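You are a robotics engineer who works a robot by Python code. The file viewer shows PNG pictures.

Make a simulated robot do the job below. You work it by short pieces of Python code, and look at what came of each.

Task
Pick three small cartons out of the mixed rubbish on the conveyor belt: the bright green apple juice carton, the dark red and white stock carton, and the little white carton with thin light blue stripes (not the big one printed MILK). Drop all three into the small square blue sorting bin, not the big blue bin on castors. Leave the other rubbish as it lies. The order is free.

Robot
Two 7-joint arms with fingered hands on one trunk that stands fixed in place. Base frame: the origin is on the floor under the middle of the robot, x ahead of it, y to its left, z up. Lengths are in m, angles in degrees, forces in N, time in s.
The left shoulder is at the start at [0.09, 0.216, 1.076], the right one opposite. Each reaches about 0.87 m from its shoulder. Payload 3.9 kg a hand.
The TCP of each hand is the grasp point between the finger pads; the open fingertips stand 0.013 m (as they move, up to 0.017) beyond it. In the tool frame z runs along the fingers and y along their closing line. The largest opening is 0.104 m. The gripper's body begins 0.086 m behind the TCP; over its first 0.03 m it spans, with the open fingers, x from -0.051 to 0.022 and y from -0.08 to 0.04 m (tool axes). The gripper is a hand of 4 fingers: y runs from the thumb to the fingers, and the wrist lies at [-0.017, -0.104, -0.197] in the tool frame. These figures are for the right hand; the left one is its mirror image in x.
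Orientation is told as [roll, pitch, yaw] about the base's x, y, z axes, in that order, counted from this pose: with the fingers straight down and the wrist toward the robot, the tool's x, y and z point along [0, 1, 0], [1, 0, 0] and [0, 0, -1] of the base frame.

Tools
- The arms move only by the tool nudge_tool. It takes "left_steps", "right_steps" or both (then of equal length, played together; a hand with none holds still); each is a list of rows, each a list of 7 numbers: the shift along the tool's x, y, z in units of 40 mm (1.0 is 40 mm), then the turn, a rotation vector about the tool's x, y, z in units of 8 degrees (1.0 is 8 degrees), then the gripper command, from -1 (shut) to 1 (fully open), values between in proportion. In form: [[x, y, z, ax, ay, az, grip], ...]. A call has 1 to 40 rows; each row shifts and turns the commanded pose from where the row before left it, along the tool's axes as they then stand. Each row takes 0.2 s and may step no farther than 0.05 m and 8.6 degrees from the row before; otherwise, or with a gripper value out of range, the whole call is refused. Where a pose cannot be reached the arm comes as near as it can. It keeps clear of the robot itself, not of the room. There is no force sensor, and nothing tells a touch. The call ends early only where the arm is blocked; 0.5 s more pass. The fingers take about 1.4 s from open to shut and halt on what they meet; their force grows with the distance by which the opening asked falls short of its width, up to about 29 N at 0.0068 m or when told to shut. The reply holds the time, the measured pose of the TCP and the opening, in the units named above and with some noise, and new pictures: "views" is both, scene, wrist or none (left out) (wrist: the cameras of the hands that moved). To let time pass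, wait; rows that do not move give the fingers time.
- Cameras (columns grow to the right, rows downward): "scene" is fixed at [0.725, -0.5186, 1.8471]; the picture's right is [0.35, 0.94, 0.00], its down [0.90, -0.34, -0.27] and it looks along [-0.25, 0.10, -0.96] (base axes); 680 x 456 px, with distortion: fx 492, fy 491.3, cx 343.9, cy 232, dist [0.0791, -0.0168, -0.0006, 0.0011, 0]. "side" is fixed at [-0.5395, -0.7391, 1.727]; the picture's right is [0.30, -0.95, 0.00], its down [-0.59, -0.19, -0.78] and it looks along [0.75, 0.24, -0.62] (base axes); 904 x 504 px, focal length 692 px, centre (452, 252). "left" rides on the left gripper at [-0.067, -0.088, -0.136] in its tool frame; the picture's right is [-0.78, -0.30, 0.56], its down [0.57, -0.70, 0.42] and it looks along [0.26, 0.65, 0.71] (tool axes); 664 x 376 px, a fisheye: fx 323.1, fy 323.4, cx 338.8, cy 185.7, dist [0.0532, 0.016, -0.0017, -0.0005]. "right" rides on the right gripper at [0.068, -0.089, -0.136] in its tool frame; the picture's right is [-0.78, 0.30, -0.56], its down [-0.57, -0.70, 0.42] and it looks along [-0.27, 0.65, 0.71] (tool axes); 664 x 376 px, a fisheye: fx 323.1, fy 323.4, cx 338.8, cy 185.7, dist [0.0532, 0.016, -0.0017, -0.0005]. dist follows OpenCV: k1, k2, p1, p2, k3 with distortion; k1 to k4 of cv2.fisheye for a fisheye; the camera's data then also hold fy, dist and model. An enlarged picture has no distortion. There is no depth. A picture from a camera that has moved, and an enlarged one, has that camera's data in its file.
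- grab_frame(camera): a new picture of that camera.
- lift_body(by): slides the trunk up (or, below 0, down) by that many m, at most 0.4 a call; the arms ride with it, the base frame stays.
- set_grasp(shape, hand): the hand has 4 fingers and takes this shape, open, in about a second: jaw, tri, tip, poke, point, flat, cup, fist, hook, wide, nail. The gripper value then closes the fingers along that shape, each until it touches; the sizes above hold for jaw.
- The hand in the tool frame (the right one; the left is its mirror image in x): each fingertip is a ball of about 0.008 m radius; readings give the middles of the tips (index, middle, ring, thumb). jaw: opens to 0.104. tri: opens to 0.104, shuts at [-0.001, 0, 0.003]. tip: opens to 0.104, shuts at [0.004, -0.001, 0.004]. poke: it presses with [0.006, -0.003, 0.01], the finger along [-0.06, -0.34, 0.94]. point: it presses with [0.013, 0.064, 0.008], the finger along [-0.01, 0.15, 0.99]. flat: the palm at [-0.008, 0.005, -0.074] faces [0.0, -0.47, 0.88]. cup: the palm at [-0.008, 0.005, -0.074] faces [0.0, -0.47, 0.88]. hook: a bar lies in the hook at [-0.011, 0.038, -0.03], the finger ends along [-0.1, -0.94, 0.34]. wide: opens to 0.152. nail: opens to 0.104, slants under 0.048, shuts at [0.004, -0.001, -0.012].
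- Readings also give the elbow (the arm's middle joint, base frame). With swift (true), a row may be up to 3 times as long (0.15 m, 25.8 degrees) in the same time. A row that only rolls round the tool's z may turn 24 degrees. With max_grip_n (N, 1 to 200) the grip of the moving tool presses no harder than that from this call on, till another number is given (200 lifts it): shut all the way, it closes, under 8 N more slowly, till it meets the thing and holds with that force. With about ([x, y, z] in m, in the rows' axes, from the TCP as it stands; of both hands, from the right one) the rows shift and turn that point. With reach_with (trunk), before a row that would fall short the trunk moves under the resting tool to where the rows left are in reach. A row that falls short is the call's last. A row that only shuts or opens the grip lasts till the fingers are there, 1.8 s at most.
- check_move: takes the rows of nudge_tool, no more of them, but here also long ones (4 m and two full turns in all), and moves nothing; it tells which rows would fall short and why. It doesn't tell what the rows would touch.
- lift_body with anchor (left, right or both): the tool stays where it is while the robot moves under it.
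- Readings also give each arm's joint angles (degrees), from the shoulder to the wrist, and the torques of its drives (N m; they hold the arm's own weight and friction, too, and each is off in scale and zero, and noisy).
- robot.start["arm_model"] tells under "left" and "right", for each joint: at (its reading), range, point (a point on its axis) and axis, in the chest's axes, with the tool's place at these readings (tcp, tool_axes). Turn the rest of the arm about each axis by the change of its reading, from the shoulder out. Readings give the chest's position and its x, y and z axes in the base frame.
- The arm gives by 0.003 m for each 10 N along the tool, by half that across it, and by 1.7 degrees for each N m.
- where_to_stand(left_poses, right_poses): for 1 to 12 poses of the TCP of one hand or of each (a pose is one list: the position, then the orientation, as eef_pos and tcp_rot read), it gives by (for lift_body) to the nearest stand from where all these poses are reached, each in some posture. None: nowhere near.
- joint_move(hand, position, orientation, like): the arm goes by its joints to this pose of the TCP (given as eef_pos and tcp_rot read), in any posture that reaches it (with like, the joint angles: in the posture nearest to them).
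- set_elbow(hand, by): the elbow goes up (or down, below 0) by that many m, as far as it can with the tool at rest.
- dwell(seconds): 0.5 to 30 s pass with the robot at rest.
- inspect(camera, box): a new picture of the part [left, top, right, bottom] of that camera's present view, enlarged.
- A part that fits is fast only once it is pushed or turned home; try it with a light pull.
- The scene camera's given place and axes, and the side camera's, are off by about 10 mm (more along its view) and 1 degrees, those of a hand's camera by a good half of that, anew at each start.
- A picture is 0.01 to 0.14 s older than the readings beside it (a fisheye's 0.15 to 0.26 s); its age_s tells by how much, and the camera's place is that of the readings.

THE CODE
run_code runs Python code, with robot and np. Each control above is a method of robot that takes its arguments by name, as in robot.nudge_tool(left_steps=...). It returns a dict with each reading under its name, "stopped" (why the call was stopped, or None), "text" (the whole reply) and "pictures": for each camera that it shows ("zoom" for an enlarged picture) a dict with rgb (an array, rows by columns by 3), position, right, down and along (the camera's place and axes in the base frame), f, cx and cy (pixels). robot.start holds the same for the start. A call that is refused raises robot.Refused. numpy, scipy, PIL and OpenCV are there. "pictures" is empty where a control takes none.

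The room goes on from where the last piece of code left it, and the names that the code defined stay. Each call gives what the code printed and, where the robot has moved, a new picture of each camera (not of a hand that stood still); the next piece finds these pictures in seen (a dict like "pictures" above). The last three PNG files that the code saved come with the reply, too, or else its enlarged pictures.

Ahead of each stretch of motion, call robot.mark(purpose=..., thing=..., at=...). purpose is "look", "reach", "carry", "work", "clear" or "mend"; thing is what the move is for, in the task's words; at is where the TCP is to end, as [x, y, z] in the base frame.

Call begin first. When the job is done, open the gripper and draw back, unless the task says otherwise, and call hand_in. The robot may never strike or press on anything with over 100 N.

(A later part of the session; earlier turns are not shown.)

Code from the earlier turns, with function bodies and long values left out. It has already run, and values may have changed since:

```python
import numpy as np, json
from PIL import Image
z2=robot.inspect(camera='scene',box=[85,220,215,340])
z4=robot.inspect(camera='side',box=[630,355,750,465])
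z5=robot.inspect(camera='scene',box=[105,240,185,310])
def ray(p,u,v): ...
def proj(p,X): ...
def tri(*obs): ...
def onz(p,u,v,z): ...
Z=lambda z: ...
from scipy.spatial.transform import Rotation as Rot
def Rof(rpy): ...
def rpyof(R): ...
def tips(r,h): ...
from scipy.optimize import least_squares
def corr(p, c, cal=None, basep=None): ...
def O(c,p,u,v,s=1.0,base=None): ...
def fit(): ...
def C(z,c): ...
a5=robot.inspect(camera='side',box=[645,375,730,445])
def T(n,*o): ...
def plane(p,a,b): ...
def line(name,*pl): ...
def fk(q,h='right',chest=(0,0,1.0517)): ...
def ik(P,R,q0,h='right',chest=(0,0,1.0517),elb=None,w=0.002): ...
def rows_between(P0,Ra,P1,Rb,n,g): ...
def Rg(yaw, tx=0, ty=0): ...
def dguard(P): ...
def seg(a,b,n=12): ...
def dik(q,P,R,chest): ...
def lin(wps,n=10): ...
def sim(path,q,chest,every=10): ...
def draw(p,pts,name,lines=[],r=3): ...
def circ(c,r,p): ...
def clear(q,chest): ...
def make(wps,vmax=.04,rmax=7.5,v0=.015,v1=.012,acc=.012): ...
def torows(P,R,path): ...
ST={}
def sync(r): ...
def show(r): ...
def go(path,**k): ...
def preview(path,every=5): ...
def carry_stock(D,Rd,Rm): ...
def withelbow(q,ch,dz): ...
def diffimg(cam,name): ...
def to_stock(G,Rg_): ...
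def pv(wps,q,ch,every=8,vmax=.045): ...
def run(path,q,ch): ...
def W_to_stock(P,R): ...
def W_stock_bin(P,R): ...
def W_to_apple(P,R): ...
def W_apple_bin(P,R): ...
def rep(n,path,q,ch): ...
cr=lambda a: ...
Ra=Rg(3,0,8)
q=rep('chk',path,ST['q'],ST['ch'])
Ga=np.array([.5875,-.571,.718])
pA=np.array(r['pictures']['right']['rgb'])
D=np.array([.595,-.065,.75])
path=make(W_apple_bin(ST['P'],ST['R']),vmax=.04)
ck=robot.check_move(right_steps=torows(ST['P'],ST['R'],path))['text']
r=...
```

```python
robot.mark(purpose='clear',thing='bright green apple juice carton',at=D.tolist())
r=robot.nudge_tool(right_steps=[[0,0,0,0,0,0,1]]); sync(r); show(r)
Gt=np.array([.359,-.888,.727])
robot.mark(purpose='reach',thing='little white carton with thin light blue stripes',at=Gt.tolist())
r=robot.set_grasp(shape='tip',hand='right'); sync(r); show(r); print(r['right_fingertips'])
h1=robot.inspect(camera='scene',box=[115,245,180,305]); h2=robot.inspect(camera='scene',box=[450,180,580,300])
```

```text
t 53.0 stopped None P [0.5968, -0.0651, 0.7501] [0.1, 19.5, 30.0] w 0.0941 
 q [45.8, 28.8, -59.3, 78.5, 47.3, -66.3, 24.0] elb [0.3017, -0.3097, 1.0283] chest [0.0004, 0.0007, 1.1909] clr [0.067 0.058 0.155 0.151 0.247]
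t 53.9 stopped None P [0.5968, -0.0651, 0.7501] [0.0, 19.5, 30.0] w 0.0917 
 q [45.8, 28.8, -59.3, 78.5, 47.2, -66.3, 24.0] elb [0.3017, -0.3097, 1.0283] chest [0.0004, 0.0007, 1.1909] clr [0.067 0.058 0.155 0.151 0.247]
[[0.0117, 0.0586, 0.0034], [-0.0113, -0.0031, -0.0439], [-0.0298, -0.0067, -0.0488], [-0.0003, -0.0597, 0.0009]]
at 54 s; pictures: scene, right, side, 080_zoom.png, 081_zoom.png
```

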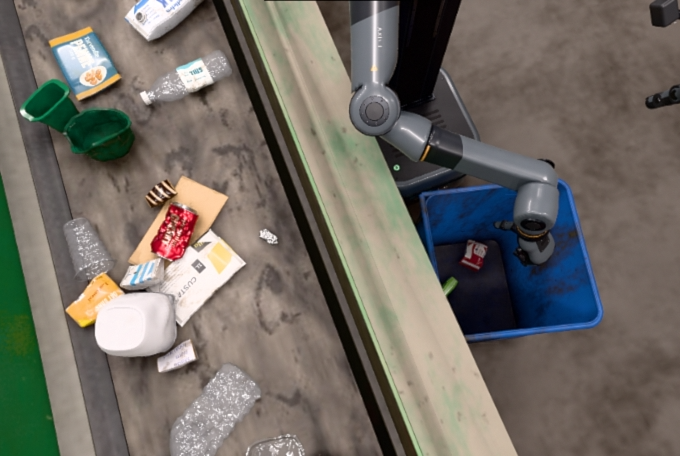

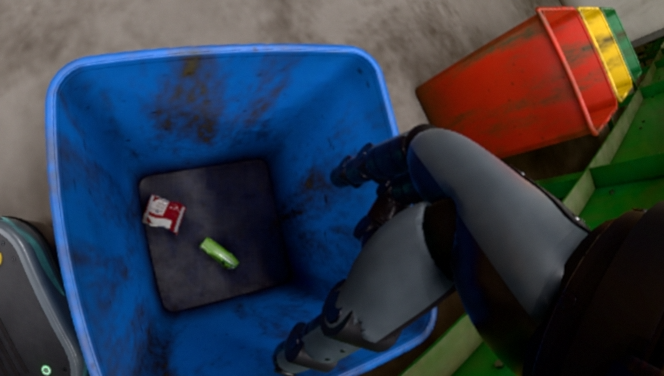

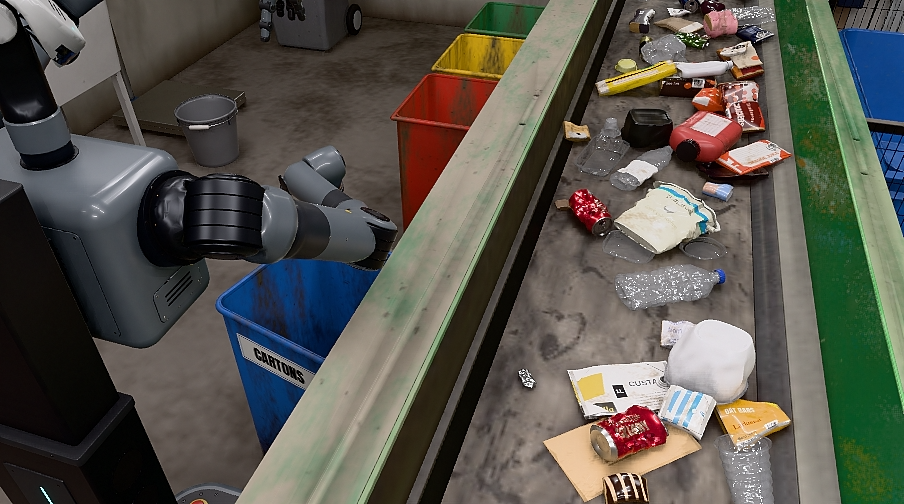

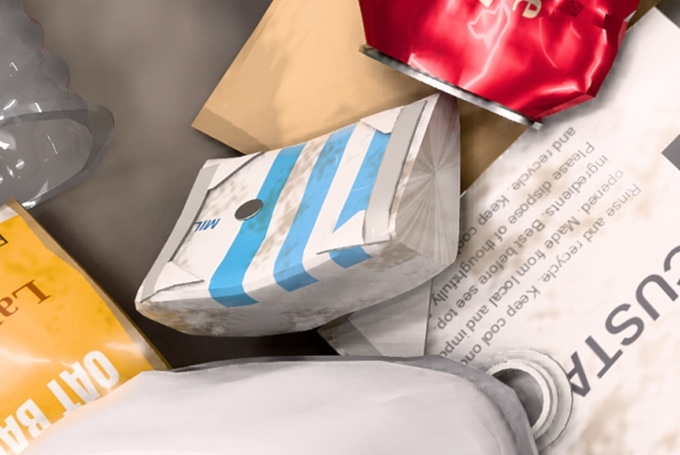

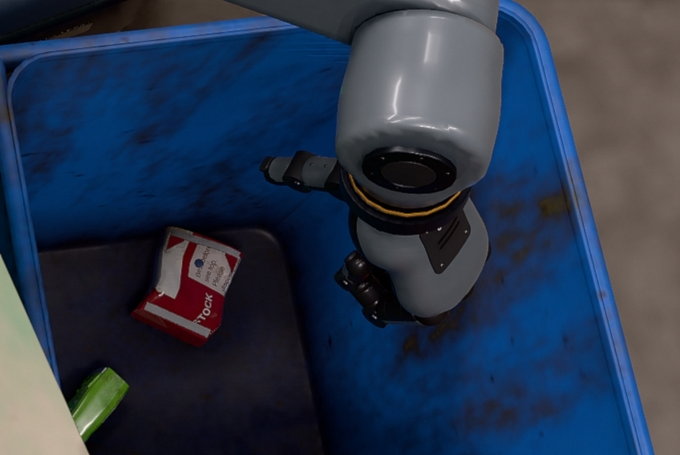

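```python
H1=C(h1,'scene'); A5=C(a5,'side'); Z5=C(z5,'scene'); Z4=C(z4,'side'); Z2=C(z2,'scene')
nL=T('nearL',(H1,440,95),(A5,238,290)); fL=T('farL',(H1,400,240),(A5,335,72)); fR=T('farR',(H1,136,303),(A5,661,195)); nR=T('nearR',(H1,206,160),(A5,556,432)); nR2=T('nearR2',(Z5,243,169),(A5,541,472))
sa=T('seamL far',(H1,376,243),(A5,355,80)); sb=T('seamL near',(H1,413,104),(A5,270,298)); sc=T('seamR far',(H1,145,294),(A5,643,177)); sd=T('seamR near',(H1,211,166),(A5,545,425))
axis=((sc+sd)-(sa+sb))/2; print('axis',axis,np.degrees(np.arctan2(axis[1],axis[0])))
def onplane(p,u,v,X0,n):
    o,d=ray(p,u,v); return o+d*((X0-o)@n)/(d@n)
a=axis/np.linalg.norm(axis)
for n in(a,np.array([-.276,-.961,0])):
    print('n',n)
    for u,v in[(440,95),(458,97),(461,180),(461,250),(440,272),(400,240),(440,165)]: print((u,v),onplane(H1,u,v,(nL+fL)/2,n))
    for u,v in[(136,303),(140,313),(186,334)]: print('R',(u,v),onplane(H1,u,v,(nR+fR)/2,n))
T('oat a',(H1,12,201),(Z4,672,445)); T('oat b',(H1,150,372),(Z4,578,228))
for u,v in[(20,203),(90,280),(170,368)]: print('oat edge',onz(H1,u,v,.70),onz(H1,u,v,.715))
for u,v in[(165,370),(250,358),(400,355),(470,365)]: print('tub rim',onz(H1,u,v,.71),onz(H1,u,v,.73))
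for u,v in[(360,48),(450,90),(541,124),(590,100)]: print('can',onz(H1,u,v,.715),onz(H1,u,v,.735))
T('custard text',(H1,571,133),(A5,68,146)); T('custard c',(H1,318,331),(A5,255,270))
```

```text
nearL [ 0.3315 -0.8365  0.7275] [0.0002 0.0002]
farL [ 0.3807 -0.8506  0.7591] [0. 0.]
farR [ 0.3692 -0.9299  0.7537] [0.0001 0.0001]
nearR [ 0.321  -0.914   0.7149] [0.0009 0.0009]
nearR2 [ 0.3174 -0.9147  0.7042] [0.001 0.001]
seamL far [ 0.3792 -0.8563  0.7598] [0.0009 0.0009]
seamL near [ 0.3313 -0.8445  0.7277] [0.0006 0.0006]
seamR far [ 0.3692 -0.9248  0.7587] [0.0001 0.0001]
seamR near [ 0.3232 -0.9123  0.7143] [0. 0.]
axis [-0.0091 -0.0681 -0.0072] -97.58738022215066
n [-0.1313 -0.9859 -0.1042]
(440, 95) [ 0.33   -0.8379  0.7231]
(458, 97) [ 0.3282 -0.8364  0.7105]
(461, 180) [ 0.3561 -0.8407  0.7168]
(461, 250) [ 0.3793 -0.8446  0.7238]
(440, 272) [ 0.3885 -0.8475  0.7403]
(400, 240) [ 0.3822 -0.8492  0.7638]
(440, 165) [ 0.3535 -0.8418  0.73  ]
R (136, 303) [ 0.3708 -0.928   0.7588]
R (140, 313) [ 0.3736 -0.9282  0.7572]
R (186, 334) [ 0.3769 -0.926   0.7324]
n [-0.276 -0.961  0.   ]
(440, 95) [ 0.3318 -0.8365  0.7281]
(458, 97) [ 0.329  -0.8357  0.7127]
(461, 180) [ 0.3536 -0.8428  0.7093]
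(461, 250) [ 0.3746 -0.8489  0.7086]
(440, 272) [ 0.3843 -0.8516  0.7263]
(400, 240) [ 0.3807 -0.8506  0.7591]
(440, 165) [ 0.3527 -0.8425  0.7273]
R (136, 303) [ 0.3699 -0.9291  0.7558]
R (140, 313) [ 0.3723 -0.9297  0.7529]
R (186, 334) [ 0.3733 -0.93    0.721 ]
oat a [ 0.3092 -0.976   0.707 ] [0.0008 0.0008]
oat b [ 0.384  -0.9375  0.7322] [0.0014 0.0014]
oat edge [ 0.3081 -0.9757  0.7   ] [ 0.3135 -0.9698  0.715 ]
oat edge [ 0.3397 -0.9612  0.7   ] [ 0.3447 -0.9555  0.715 ]
oat edge [ 0.3753 -0.9448  0.7   ] [ 0.3798 -0.9393  0.715 ]
tub rim [ 0.3784 -0.9427  0.71  ] [ 0.3844 -0.9354  0.73  ]
tub rim [ 0.3841 -0.9176  0.71  ] [ 0.3901 -0.9107  0.73  ]
tub rim [ 0.3997 -0.8745  0.71  ] [ 0.4054 -0.8684  0.73  ]
tub rim [ 0.4104 -0.8554  0.71  ] [ 0.4159 -0.8496  0.73  ]
can [ 0.3037 -0.8594  0.715 ] [ 0.3111 -0.8535  0.735 ]
can [ 0.3268 -0.8368  0.715 ] [ 0.3338 -0.8314  0.735 ]
can [ 0.3473 -0.8134  0.715 ] [ 0.354  -0.8084  0.735 ]
can [ 0.3455 -0.7972  0.715 ] [ 0.3521 -0.7924  0.735 ]
custard text [ 0.3597 -0.7956  0.7354] [0.0049 0.0049]
custard c [ 0.3769 -0.8708  0.6973] [0.0285 0.0285]
at 54 s; pictures: none, as the robot has not moved
```

```python
Rt=Rg(-105,2,12); M=np.array([.361,-.8863,.7255]); Gt=M-Rt@np.array([.0058,0,.0035]); print(Gt,Rt[:,2])
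for t in([.011,.048,.004],[0,-.048,.003],[.0117,.056,.0035],[0,-.056,.001],[-.0113,-.003,-.044],[-.03,-.007,-.049],[.072,-.092,-.142]): print(Gt+Rt@np.array(t))
print('carton in tool',[(np.round(Rt.T@(X-Gt),3)) for X in(nL,fL,fR,nR)])
def W_to_stripe(P,R,h): return [(P,R,1),([.60,-.12,.915],Rg(24,16),1),([.605,-.27,.98],Rg(10,8),1),([.58,-.54,.975],Rg(-25,0,4),.9),([.48,-.76,.93],Rg(-70,0,9),.85),(Gt+[0,0,h],Rt,.85)]
path=make(W_to_stripe(ST['P'],ST['R'],.165),vmax=.045); q=rep('to',path,ST['q'],ST['ch']); preview(path,4)
for dn in(.06,.07,.08): rep('down',make([(Gt+[0,0,.165-dn],Rt,1),(Gt,Rt,1)]),q,ST['ch']-[0,0,dn])
print(robot.check_move(right_steps=torows(ST['P'],ST['R'],path))['text'])
```

```text
[ 0.3548 -0.8848  0.7277] [ 0.2097 -0.0201 -0.9776]
[ 0.3539 -0.9341  0.7245]
[ 0.3675 -0.8384  0.7264]
[ 0.3525 -0.942   0.7248]
[ 0.3691 -0.8306  0.7286]
[ 0.3356 -0.8781  0.7685]
[ 0.3179 -0.8694  0.7696]
[ 0.4162 -0.8112  0.8846]
carton in tool [array([-0.034, -0.041, -0.006]), array([ 0.022, -0.041, -0.026]), array([ 0.03 ,  0.039, -0.022]), array([-0.027,  0.037,  0.006])]
to 27 clr [0.073 0.065 0.136 0.056 0.192] jm 32 j2 80 err 0.0 [  2.  74.  -1.  49.  45. -59.  82.]
[ 0.599 -0.1    0.887] [ 48.  41. -49.  97.  53. -80.  29.] err 0.000 elb [ 0.303 -0.361  1.065] min clr [0.073 0.065 0.152 0.117 0.247]
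[ 0.605 -0.248  0.978] [ 39.  61. -32. 109.  59. -79.  32.] err 0.000 elb [ 0.24  -0.447  1.103] min clr [0.119 0.127 0.143 0.056 0.228]
[ 0.595 -0.426  0.978] [ 18.  75. -15. 106.  60. -67.  36.] err 0.000 elb [ 0.154 -0.495  1.128] min clr [0.151 0.159 0.137 0.059 0.2  ]
[ 0.564 -0.601  0.969] [  4.  80.  -4.  92.  57. -59.  48.] err 0.000 elb [ 0.111 -0.505  1.139] min clr [0.178 0.186 0.136 0.065 0.192]
[ 0.493 -0.741  0.935] [ -2.  78.   0.  77.  50. -58.  64.] err 0.000 elb [ 0.094 -0.505  1.129] min clr [0.174 0.181 0.183 0.117 0.193]
[ 0.4   -0.849  0.905] [ -0.  75.  -0.  59.  46. -59.  78.] err 0.000 elb [ 0.099 -0.502  1.118] min clr [0.162 0.169 0.251 0.23  0.243]
[ 0.355 -0.885  0.893] [  2.  74.  -1.  49.  45. -59.  82.] err 0.000 elb [ 0.108 -0.5    1.114] min clr [0.158 0.165 0.296 0.321 0.326]
down 5 clr [0.061 0.061 0.256 0.324 0.317] jm 17 j2 73 err 0.0 [ 25.  64. -32.  19.  56. -41.  77.]
down 5 clr [0.05  0.05  0.256 0.324 0.317] jm 24 j2 73 err 0.0 [ 19.  64. -14.  26.  43. -46.  77.]
down 4 clr [0.043 0.046 0.256 0.324 0.317] jm 29 j2 73 err 0.0 [ 15.  66. -12.  31.  42. -48.  79.]
every row is in reach
right fingertips at the last pose, as now bent (base frame): [[0.353, -0.944, 0.891], [0.337, -0.877, 0.936], [0.318, -0.869, 0.94], [0.371, -0.826, 0.894]]
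at 56 s; pictures: scene, side
```

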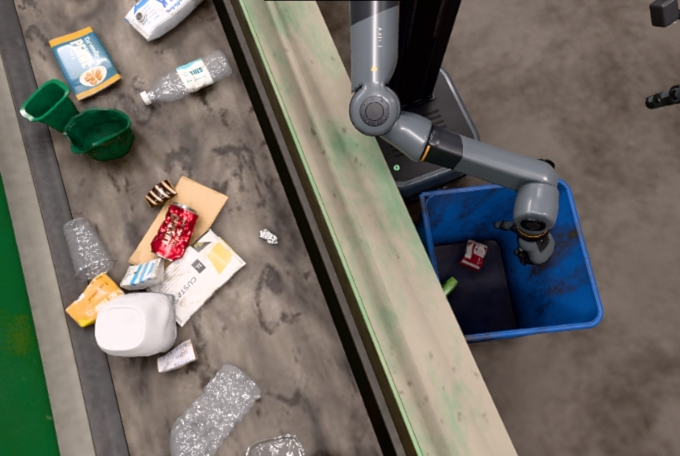

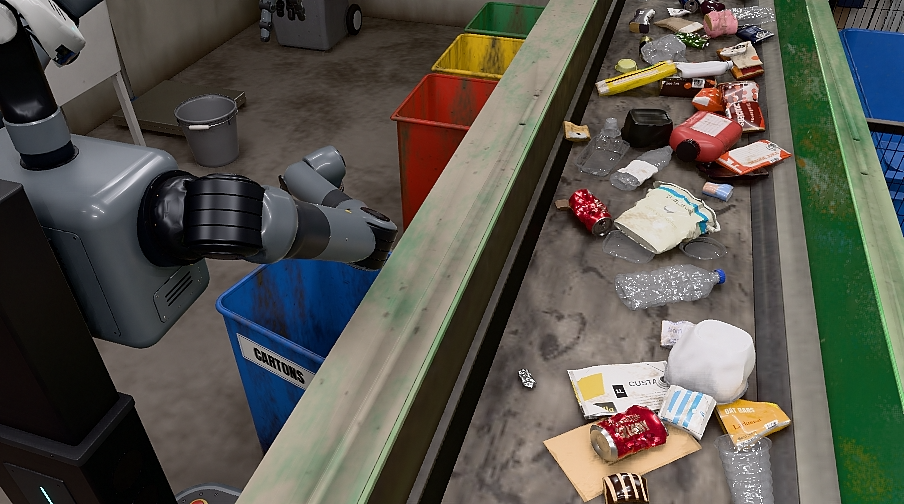

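```python
robot.mark(purpose='reach',thing='little white carton with thin light blue stripes',at=Gt.tolist())
r=go(path,views='wrist'); print(r['right_fingertips']); RB3=r['pictures']['right']
k0=robot.inspect(camera='right',box=[190,215,350,375])
for dn in(.07,.08): rep('down',make([(ST['P']-[0,0,dn],ST['R'],1),(Gt,Rt,1)]),ST['q'],ST['ch']-[0,0,dn])
if np.linalg.norm(ST['P']-path[-1][0])<.01:
    r=robot.lift_body(by=-.075); sync(r); show(r); print(r['right_fingertips']); print(tips(r,'right'))
    RB4=robot.grab_frame(camera='right')['pictures']['right']
    k1=robot.inspect(camera='right',box=[190,200,366,376])
```

```text
t 61.8 stopped None P [0.3557, -0.8857, 0.8929] [12.1, 1.9, -104.6] w 0.0956 
 q [1.9, 74.7, -2.0, 49.9, 45.6, -59.1, 82.7] elb [0.1062, -0.5019, 1.1152] chest [0.0005, -0.0002, 1.1925] clr [0.161 0.167 0.306 0.335 0.348]
 err [ 0.0009 -0.0009  0.0002] [-0.0779 -0.0757 -0.0191]
[[0.0124, 0.055, 0.0041], [-0.011, -0.0036, -0.0453], [-0.0302, -0.0063, -0.054], [0.0003, -0.0567, 0.0016]]
down 5 clr [0.051 0.052 0.256 0.324 0.317] jm 24 j2 73 err 0.0 [ 18.  64. -14.  26.  43. -46.  78.]
down 4 clr [0.044 0.047 0.256 0.324 0.317] jm 30 j2 73 err 0.0 [ 14.  66. -12.  32.  42. -48.  80.]
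t 63.3 stopped None P [0.3553, -0.8844, 0.8183] [12.1, 1.8, -104.6] w 0.0956 
 q [2.0, 74.6, -2.3, 49.9, 45.6, -59.0, 82.8] elb [0.1043, -0.5015, 1.0432] chest [-0.0003, 0.0006, 1.1198] clr [0.089 0.097 0.273 0.323 0.323]
[[0.0124, 0.055, 0.0041], [-0.011, -0.0036, -0.0453], [-0.0302, -0.0063, -0.054], [0.0003, -0.0567, 0.0016]]
[[ 0.354  -0.9408  0.8152]
 [ 0.3363 -0.8771  0.8604]
 [ 0.317  -0.8694  0.8649]
 [ 0.3702 -0.8297  0.8186]]
at 63 s; pictures: scene, right, left, side, 086_zoom.png, 089_zoom.png
```

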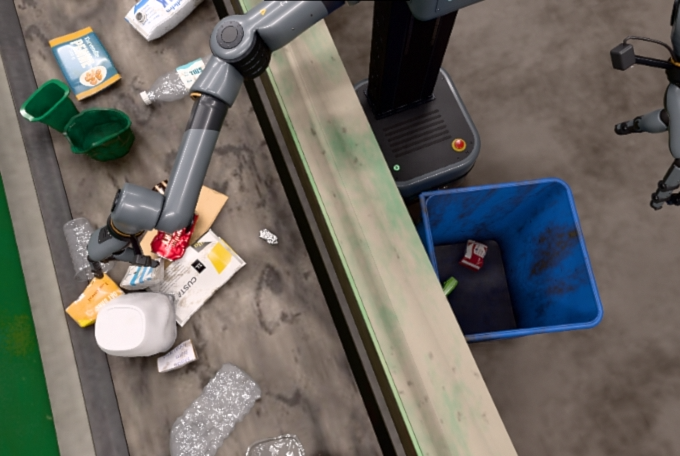

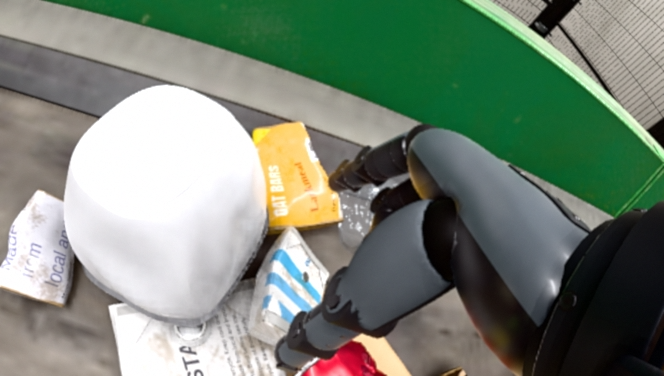

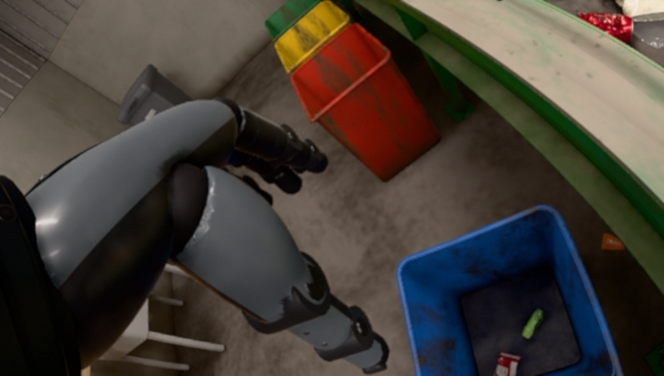

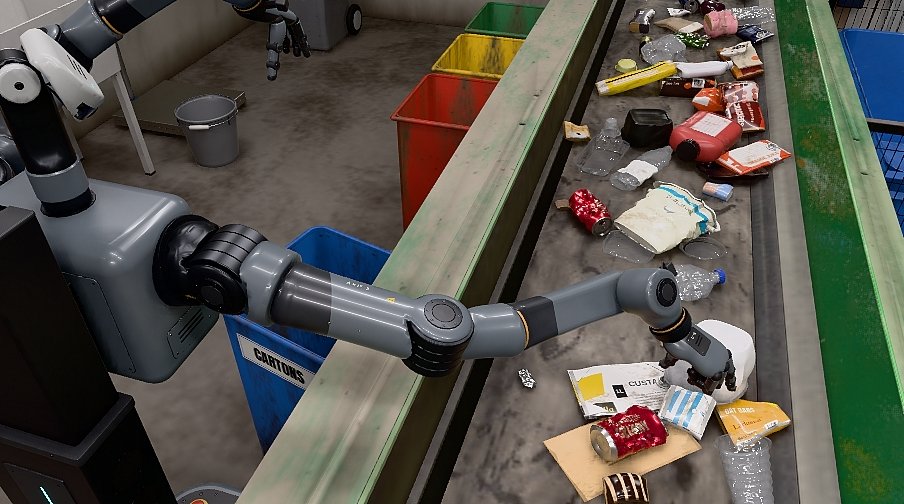

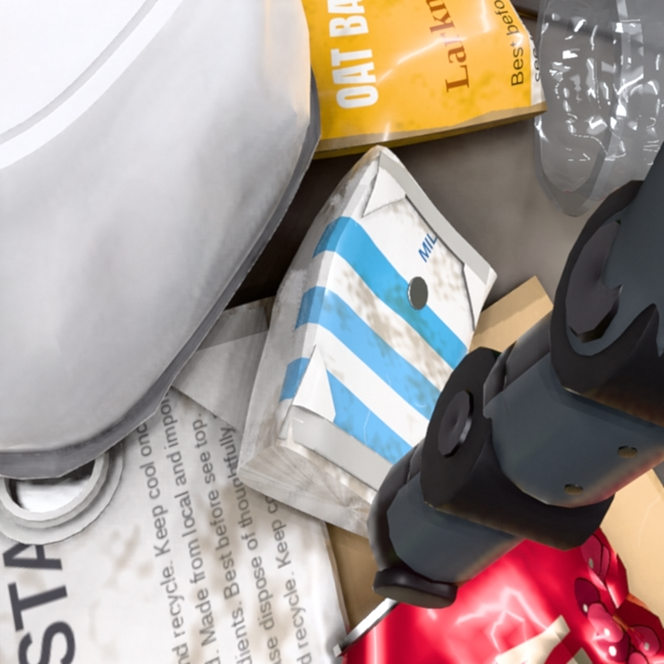

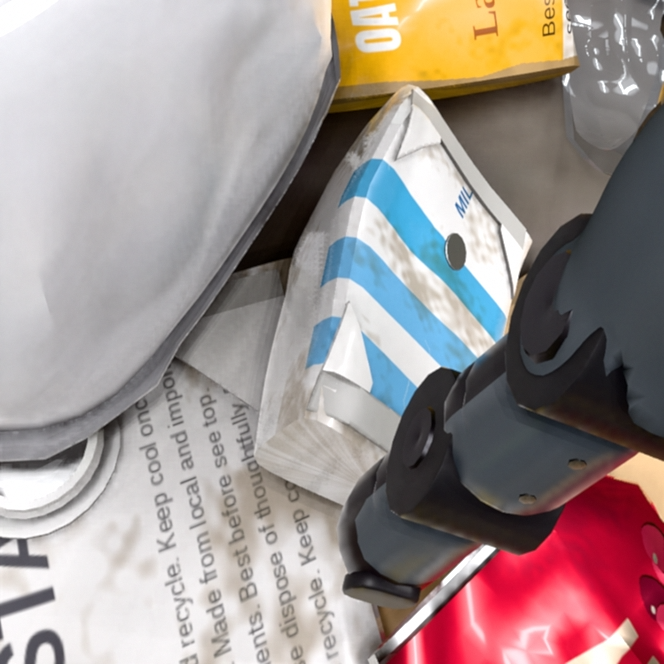

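```python
K0=corr(Z(k0),'right',None,RB3); K1=corr(Z(k1),'right',None,RB4)
dot=np.array([0.3491,-0.8961,0.7401])
for K in(K0,K1): print(proj(K,[dot,fL,fR,nR,[0.3092,-0.976,0.707]]))
T('dot',(K0,418,292),(K1,455,251),(H1,249,209),(A5,502,262))
T('far bottom L a',(K1,257,458),(K0,239,479),(H1,440,272)); T('far bottom L b',(K1,257,458),(K0,239,479),(H1,461,250)); T('fbL wrist',(K1,257,458),(K0,239,479))
T('fan L',(K1,372,475),(H1,440,165))
T('far top R',(K1,411,86),(K0,381,146),(H1,136,303))
T('stripe end 1',(K1,340,203),(K0,314,255),(H1,258,302)); 
T('custard corner',(K1,290,258),(K0,275,297),(H1,318,331))
T('can corner',(K1,372,660),(K0,337,650),(H1,541,124))
T('oat corner',(K1,577,60),(K0,545,103),(H1,12,201))
k2=robot.inspect(camera='side',box=[640,345,750,450]); k3=robot.inspect(camera='scene',box=[80,220,180,310])
tt=tips(ST['r'],'right'); K2=C(k2,'side'); K3=C(k3,'scene')
draw(K2,tt,'k2.png',r=18); draw(K3,tt,'k3.png',r=22)
draw(K1,[Gt+Rt@np.array(t) for t in([.011,.040,.004],[0,-.040,.003],[.0124,.055,.004],[0,-.0567,.0016])],'k1.png',r=6)
```

```text
[[410.2719 294.3395]
 [263.044  448.1904]
 [375.0212 148.0054]
 [488.5952 271.3862]
 [539.3067 106.7491]]
[[443.7856 245.6217]
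 [285.5146 410.1459]
 [403.0301  80.8107]
 [521.6764 229.8962]
 [566.6319  60.9774]]
dot [ 0.3477 -0.896   0.7408] [0.001  0.0016 0.0017 0.0002]
far bottom L a [ 0.3825 -0.8476  0.7292] [0.0029 0.0012 0.0041]
far bottom L b [ 0.38   -0.8462  0.7228] [0.0002 0.0017 0.0017]
fbL wrist [ 0.3809 -0.8464  0.7262] [0.0008 0.0008]
fan L [ 0.3513 -0.8459  0.7189] [0.0017 0.0017]
far top R [ 0.3659 -0.9339  0.7444] [0.0006 0.0008 0.0006]
stripe end 1 [ 0.3765 -0.9022  0.7365] [0.0007 0.0007 0.0003]
custard corner [ 0.3815 -0.8976  0.7031] [0.0009 0.0005 0.0006]
can corner [ 0.3465 -0.8128  0.7165] [0.0016 0.0006 0.0013]
oat corner [ 0.31   -0.9731  0.7145] [0.0014 0.0012 0.0019]
at 63 s; pictures: k2.png, k3.png, k1.png
```

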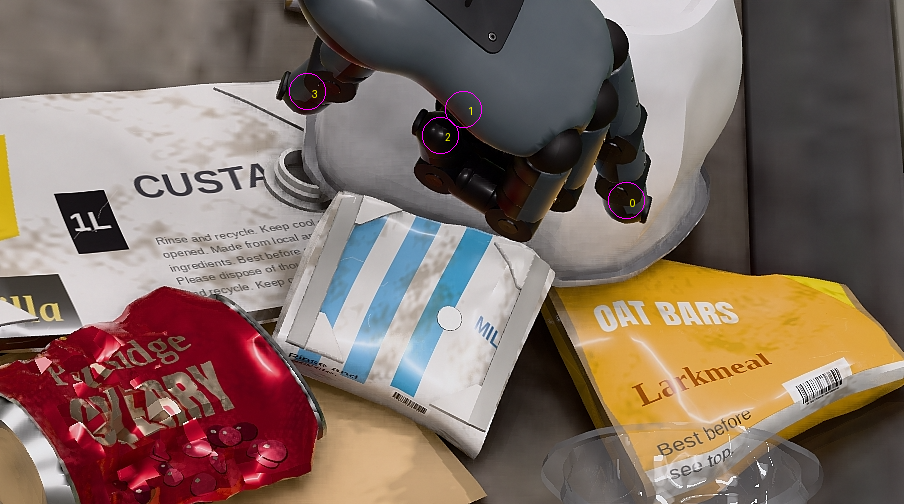

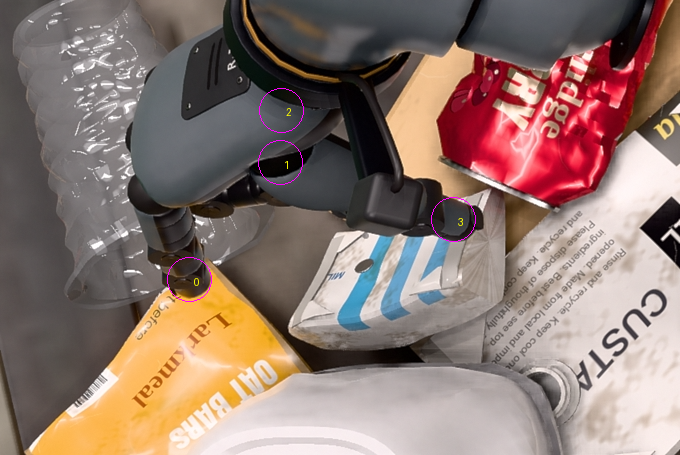

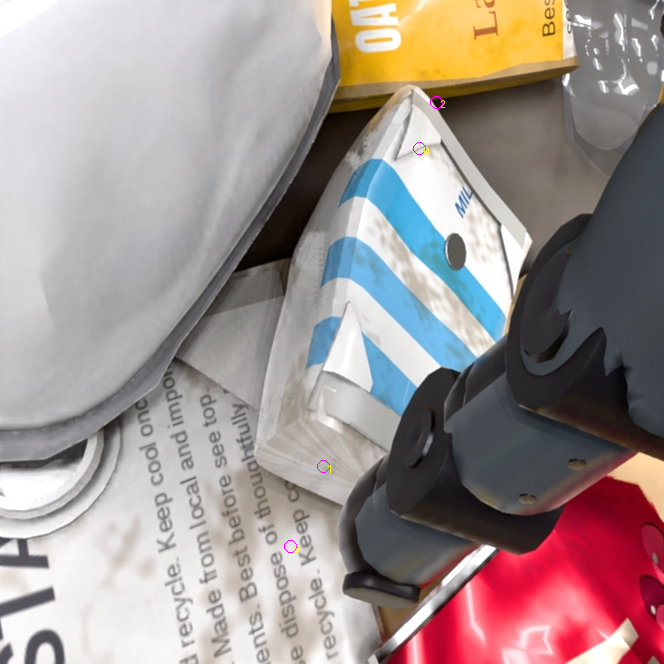

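```python
def sub(p,q):  # small rotation of picture p so that known points fit
    pass
def align(K,obs):
    def mk(x):
        q=dict(K); dR=Rot.from_rotvec(x[:3]).as_matrix()
        for k in('right','down','along'): q[k]=dR@K[k]
        q['position']=K['position']+x[3:]; return q
    s=least_squares(lambda x:np.r_[np.concatenate([(proj(mk(x),X)[0]-uv)/2 for X,uv in obs]),x[:3]/.008,x[3:]/.002],np.zeros(6),x_scale=.01)
    print(np.round(s.fun,1),s.x); return mk(s.x)
pa=T('flap tip L',(H1,328,250),(A5,430,100)); pb=T('flap tip R',(H1,203,283),(A5,571,150))
K1a=align(K1,[(dot,(455,251)),(pa,(348,302)),(pb,(396,160))])
K0a=align(K0,[(dot,(418,292)),(pa,(316,345)),(pb,(360,216))])
T('fbL',(K1a,257,458),(K0a,239,479),(H1,461,255))
T('ftR',(K1a,411,86),(K0a,381,146),(H1,136,303))
for u,v in[(150,318),(186,334),(250,337),(318,328),(380,300),(440,272),(461,250)]:
    o,d=ray(H1,u,v); zs=np.arange(.70,.755,.01); print((u,v),[(round(z,2),tuple(np.round(proj(K1a,onz(H1,u,v,z))[0]).astype(int).tolist())) for z in zs.tolist()])
L=[[onz(H1,u,v,z) for u,v in[(140,313),(186,334),(250,337),(318,328),(380,300),(440,272),(461,250)]] for z in(.71,.72,.73)]
draw(K1a,[dot],'k1.png',L)
```

```text
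flap tip L [ 0.3765 -0.8721  0.7606] [0.0014 0.0014]
flap tip R [ 0.3723 -0.9078  0.7592] [0.0002 0.0002]
[ 1.  -0.5 -0.5  1.7 -0.6 -1.4 -0.3 -0.5  0.8  1.2  0.6  0.9] [-0.0025 -0.0039  0.0065  0.0025  0.0013  0.0018]
[ 0.5 -0.8 -0.8  1.8  0.3 -1.2  0.1 -0.4  0.3  0.6  0.8  0.6] [ 0.0012 -0.0032  0.0024  0.0012  0.0015  0.0013]
fbL [ 0.3837 -0.8444  0.7303] [0.0009 0.0007 0.0015]
ftR [ 0.3708 -0.9281  0.7573] [0.0007 0.0003 0.0005]
(150, 318) [(0.7, (415, 120)), (0.71, (411, 115)), (0.72, (407, 110)), (0.73, (403, 105)), (0.74, (399, 99)), (0.75, (395, 93))]
(186, 334) [(0.7, (381, 140)), (0.71, (376, 136)), (0.72, (372, 132)), (0.73, (366, 127)), (0.74, (361, 122)), (0.75, (355, 116))]
(250, 337) [(0.7, (342, 192)), (0.71, (336, 189)), (0.72, (330, 186)), (0.73, (323, 183)), (0.74, (316, 179)), (0.75, (308, 175))]
(318, 328) [(0.7, (308, 258)), (0.71, (301, 257)), (0.72, (294, 256)), (0.73, (286, 255)), (0.74, (277, 254)), (0.75, (267, 253))]
(380, 300) [(0.7, (297, 335)), (0.71, (289, 337)), (0.72, (281, 338)), (0.73, (272, 340)), (0.74, (262, 341)), (0.75, (251, 343))]
(440, 272) [(0.7, (285, 417)), (0.71, (277, 421)), (0.72, (268, 425)), (0.73, (258, 430)), (0.74, (247, 436)), (0.75, (235, 441))]
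(461, 250) [(0.7, (295, 454)), (0.71, (286, 460)), (0.72, (278, 465)), (0.73, (268, 472)), (0.74, (257, 479)), (0.75, (245, 486))]
at 63 s; pictures: k1.png
```

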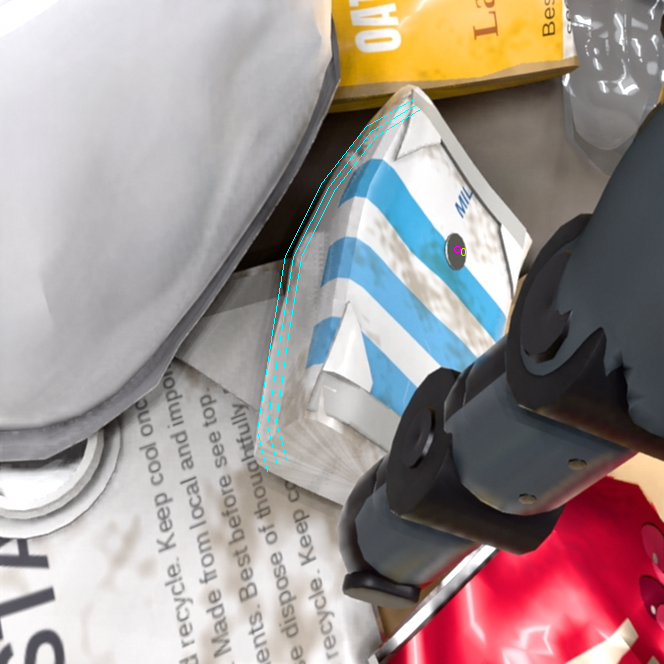

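```python
Rt=Rg(-104.5,2,12); M=np.array([.3598,-.8862,.7335]); Gt=M-Rt@np.array([.0058,0,.0035]); print(Gt)
robot.mark(purpose='reach',thing='little white carton with thin light blue stripes',at=Gt.tolist())
path=make([(ST['P'],ST['R'],.85),(Gt+[0,0,.05],Rt,.85),(Gt,Rt,.85)],vmax=.022,v1=.008); rep('down',path,ST['q'],ST['ch'])
ck=robot.check_move(right_steps=torows(ST['P'],ST['R'],path))['text']; print(ck)
if ck.startswith('every row'):
    r=go(path,views='both'); tt=tips(r,'right'); print(tt)
    m1=robot.inspect(camera='side',box=[640,355,750,460]); m2=robot.inspect(camera='scene',box=[95,230,185,310]); m3=robot.inspect(camera='right',box=[215,130,435,376])
```

```text
[ 0.3536 -0.8847  0.7357]
down 5 clr [0.052 0.055 0.257 0.325 0.317] jm 29 j2 73 err 0.0 [ 14.  66. -12.  31.  43. -48.  79.]
every row is in reach
right fingertips at the last pose, as now bent (base frame): [[0.352, -0.94, 0.732], [0.334, -0.877, 0.779], [0.315, -0.869, 0.783], [0.368, -0.829, 0.736]]
t 64.6 stopped None P [0.3536, -0.8835, 0.7353] [11.9, 2.0, -104.0] w 0.0956 
 q [12.5, 65.9, -10.5, 34.0, 41.8, -48.6, 79.8] elb [0.147, -0.4821, 1.0083] chest [0.0001, -0.0008, 1.1188] clr [0.05  0.053 0.256 0.324 0.315]
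 err [ 0.      0.0012 -0.0004] [0.0684 0.0932 0.0877]
[[ 0.3529 -0.9399  0.7319]
 [ 0.3346 -0.8766  0.7775]
 [ 0.3153 -0.8691  0.7821]
 [ 0.3679 -0.8286  0.7358]]
at 65 s; pictures: scene, right, side, 095_zoom.png, 096_zoom.png, 097_zoom.png
```

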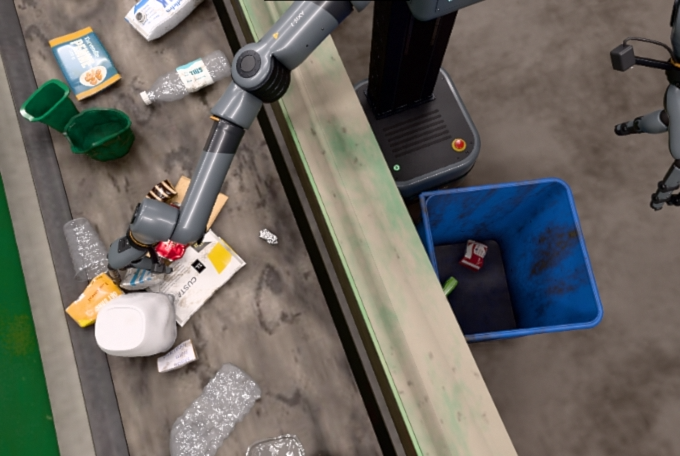

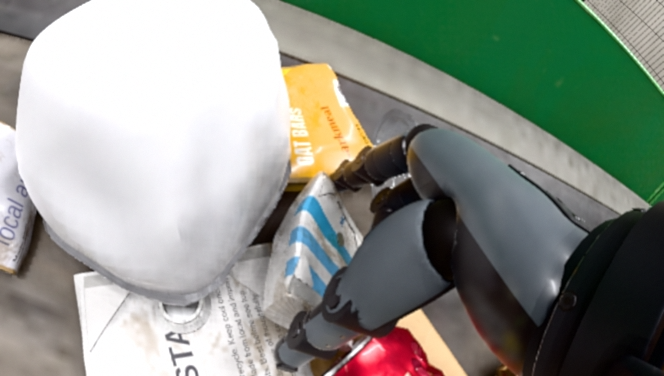

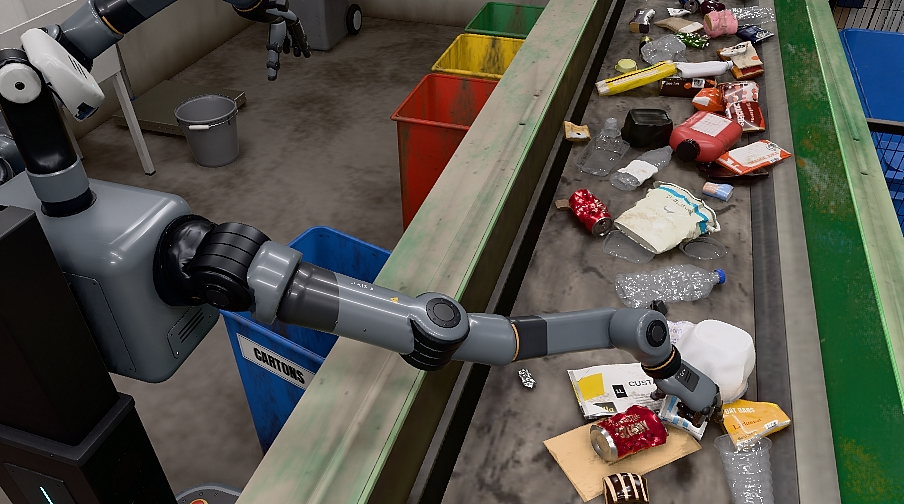

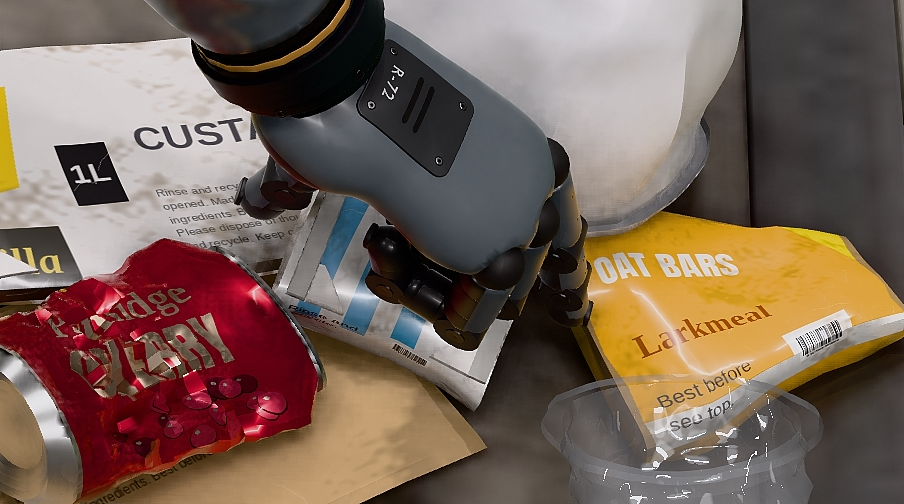

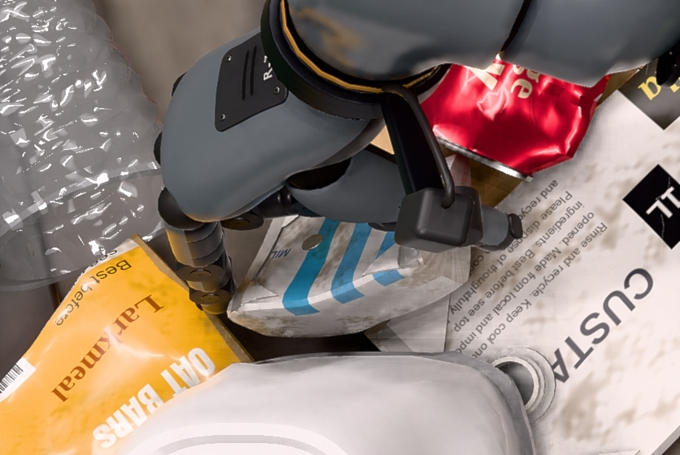

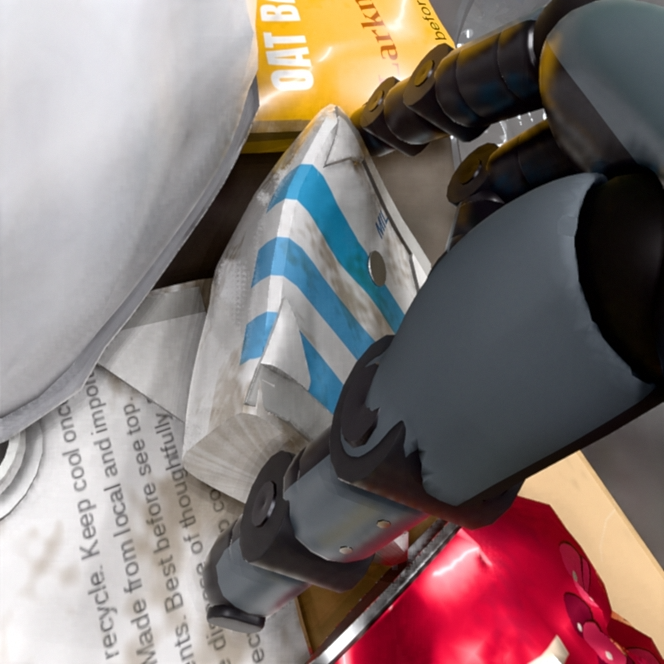

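```python
r=robot.nudge_tool(right_steps=[[0,0,0,0,0,0,-1]],max_grip_n=6,views='wrist'); sync(r); show(r); print(r['right_fingertips']); print(tips(r,'right'))
m1=robot.inspect(camera='side',box=[640,355,750,460]); m2=robot.inspect(camera='scene',box=[95,230,185,310]); m3=robot.inspect(camera='right',box=[215,130,435,376])
```

```text
t 65.7 stopped None P [0.3532, -0.8837, 0.7357] [11.9, 2.0, -104.0] w 0.0882 
 q [12.4, 65.9, -10.5, 34.0, 41.7, -48.6, 79.9] elb [0.1439, -0.4832, 1.0094] chest [0.0, -0.0007, 1.1188] clr [0.05  0.053 0.256 0.324 0.315]
[[0.0107, 0.0453, 0.0048], [-0.0113, -0.0044, -0.0496], [-0.0305, -0.007, -0.0579], [0.0007, -0.0502, 0.0047]]
[[ 0.3534 -0.9303  0.7316]
 [ 0.3332 -0.8758  0.782 ]
 [ 0.3139 -0.8685  0.7863]
 [ 0.367  -0.8353  0.733 ]]
at 66 s; pictures: scene, right, side, 100_zoom.png, 101_zoom.png, 102_zoom.png
```

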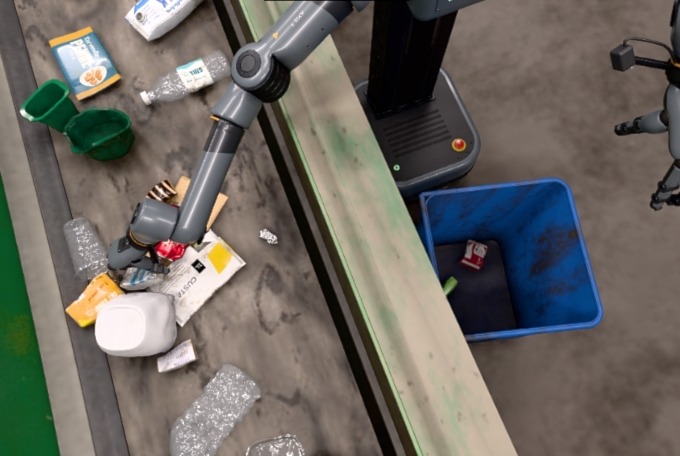

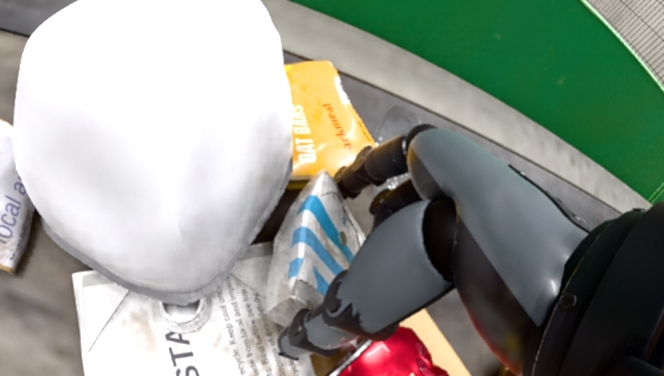

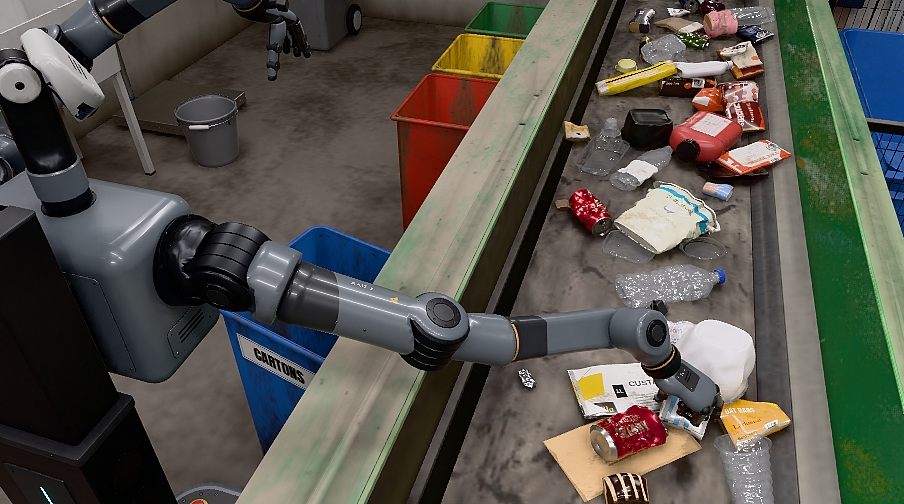

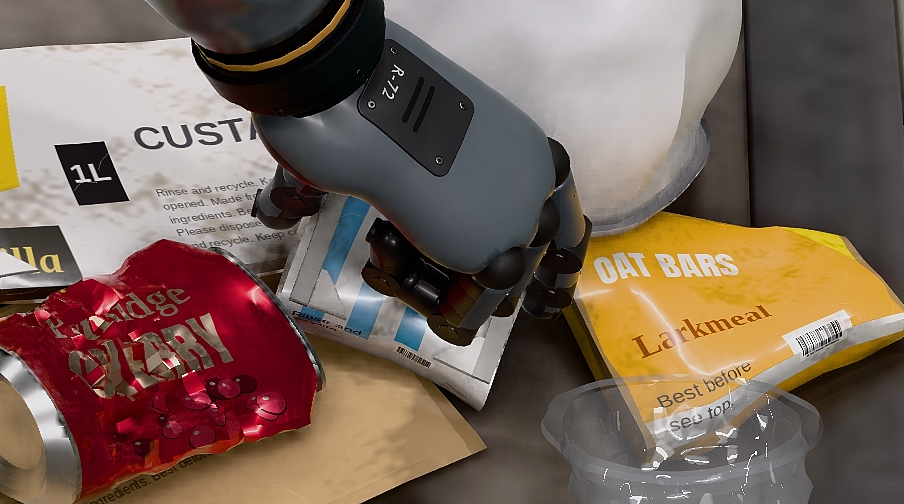

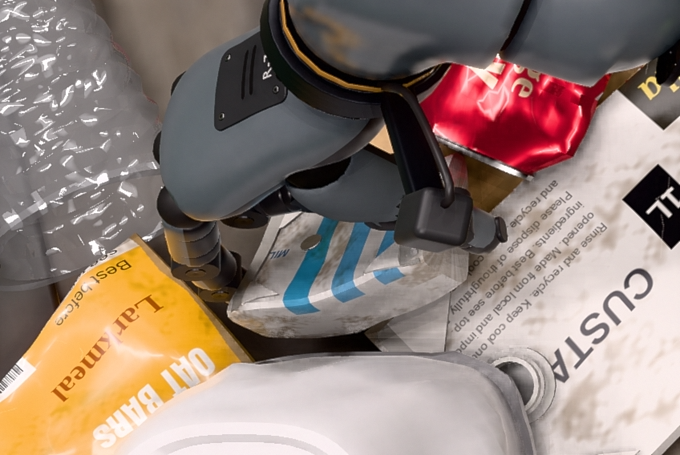

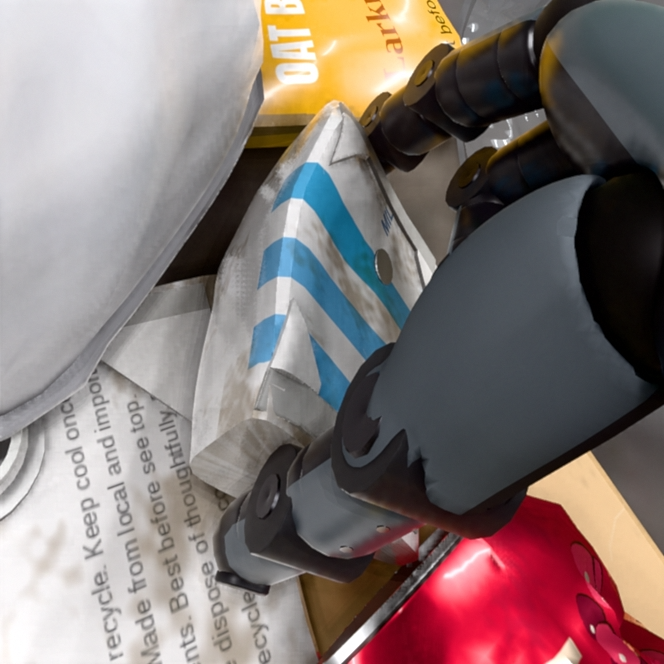

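```python
robot.mark(purpose='carry',thing='little white carton with thin light blue stripes',at=D.tolist())
pA=np.array(Z(m3)['rgb'])
path=make([(ST['P'],ST['R'],-1),(ST['P']+[.002,-.002,.05],ST['R'],-1)],vmax=.016,v0=.006,acc=.006)
r=go(path,views='both'); print(r['right_fingertips'])
m1=robot.inspect(camera='side',box=[640,345,750,450]); m3=robot.inspect(camera='right',box=[215,130,435,376])
Image.fromarray(np.hstack([pA,np.array(Z(m3)['rgb'])])).save('cmp.png'); Image.fromarray(np.array(Z(m1)['rgb'])).save('m1.png')
```

```text
t 67.0 stopped None P [0.3557, -0.885, 0.7857] [11.8, 1.9, -104.0] w 0.0864 
 q [6.5, 70.7, -4.8, 43.9, 42.9, -55.4, 80.9] elb [0.121, -0.4951, 1.0233] chest [0.0001, -0.0007, 1.1188] clr [0.07  0.077 0.266 0.325 0.319]
 err [ 0.0005  0.0007 -0.    ] [-0.0729  0.1212  0.0034]
[[0.0107, 0.0453, 0.0048], [-0.0111, -0.0025, -0.0571], [-0.03, -0.0044, -0.064], [0.0007, -0.0502, 0.0047]]
at 67 s; pictures: scene, right, side, cmp.png, m1.png
```

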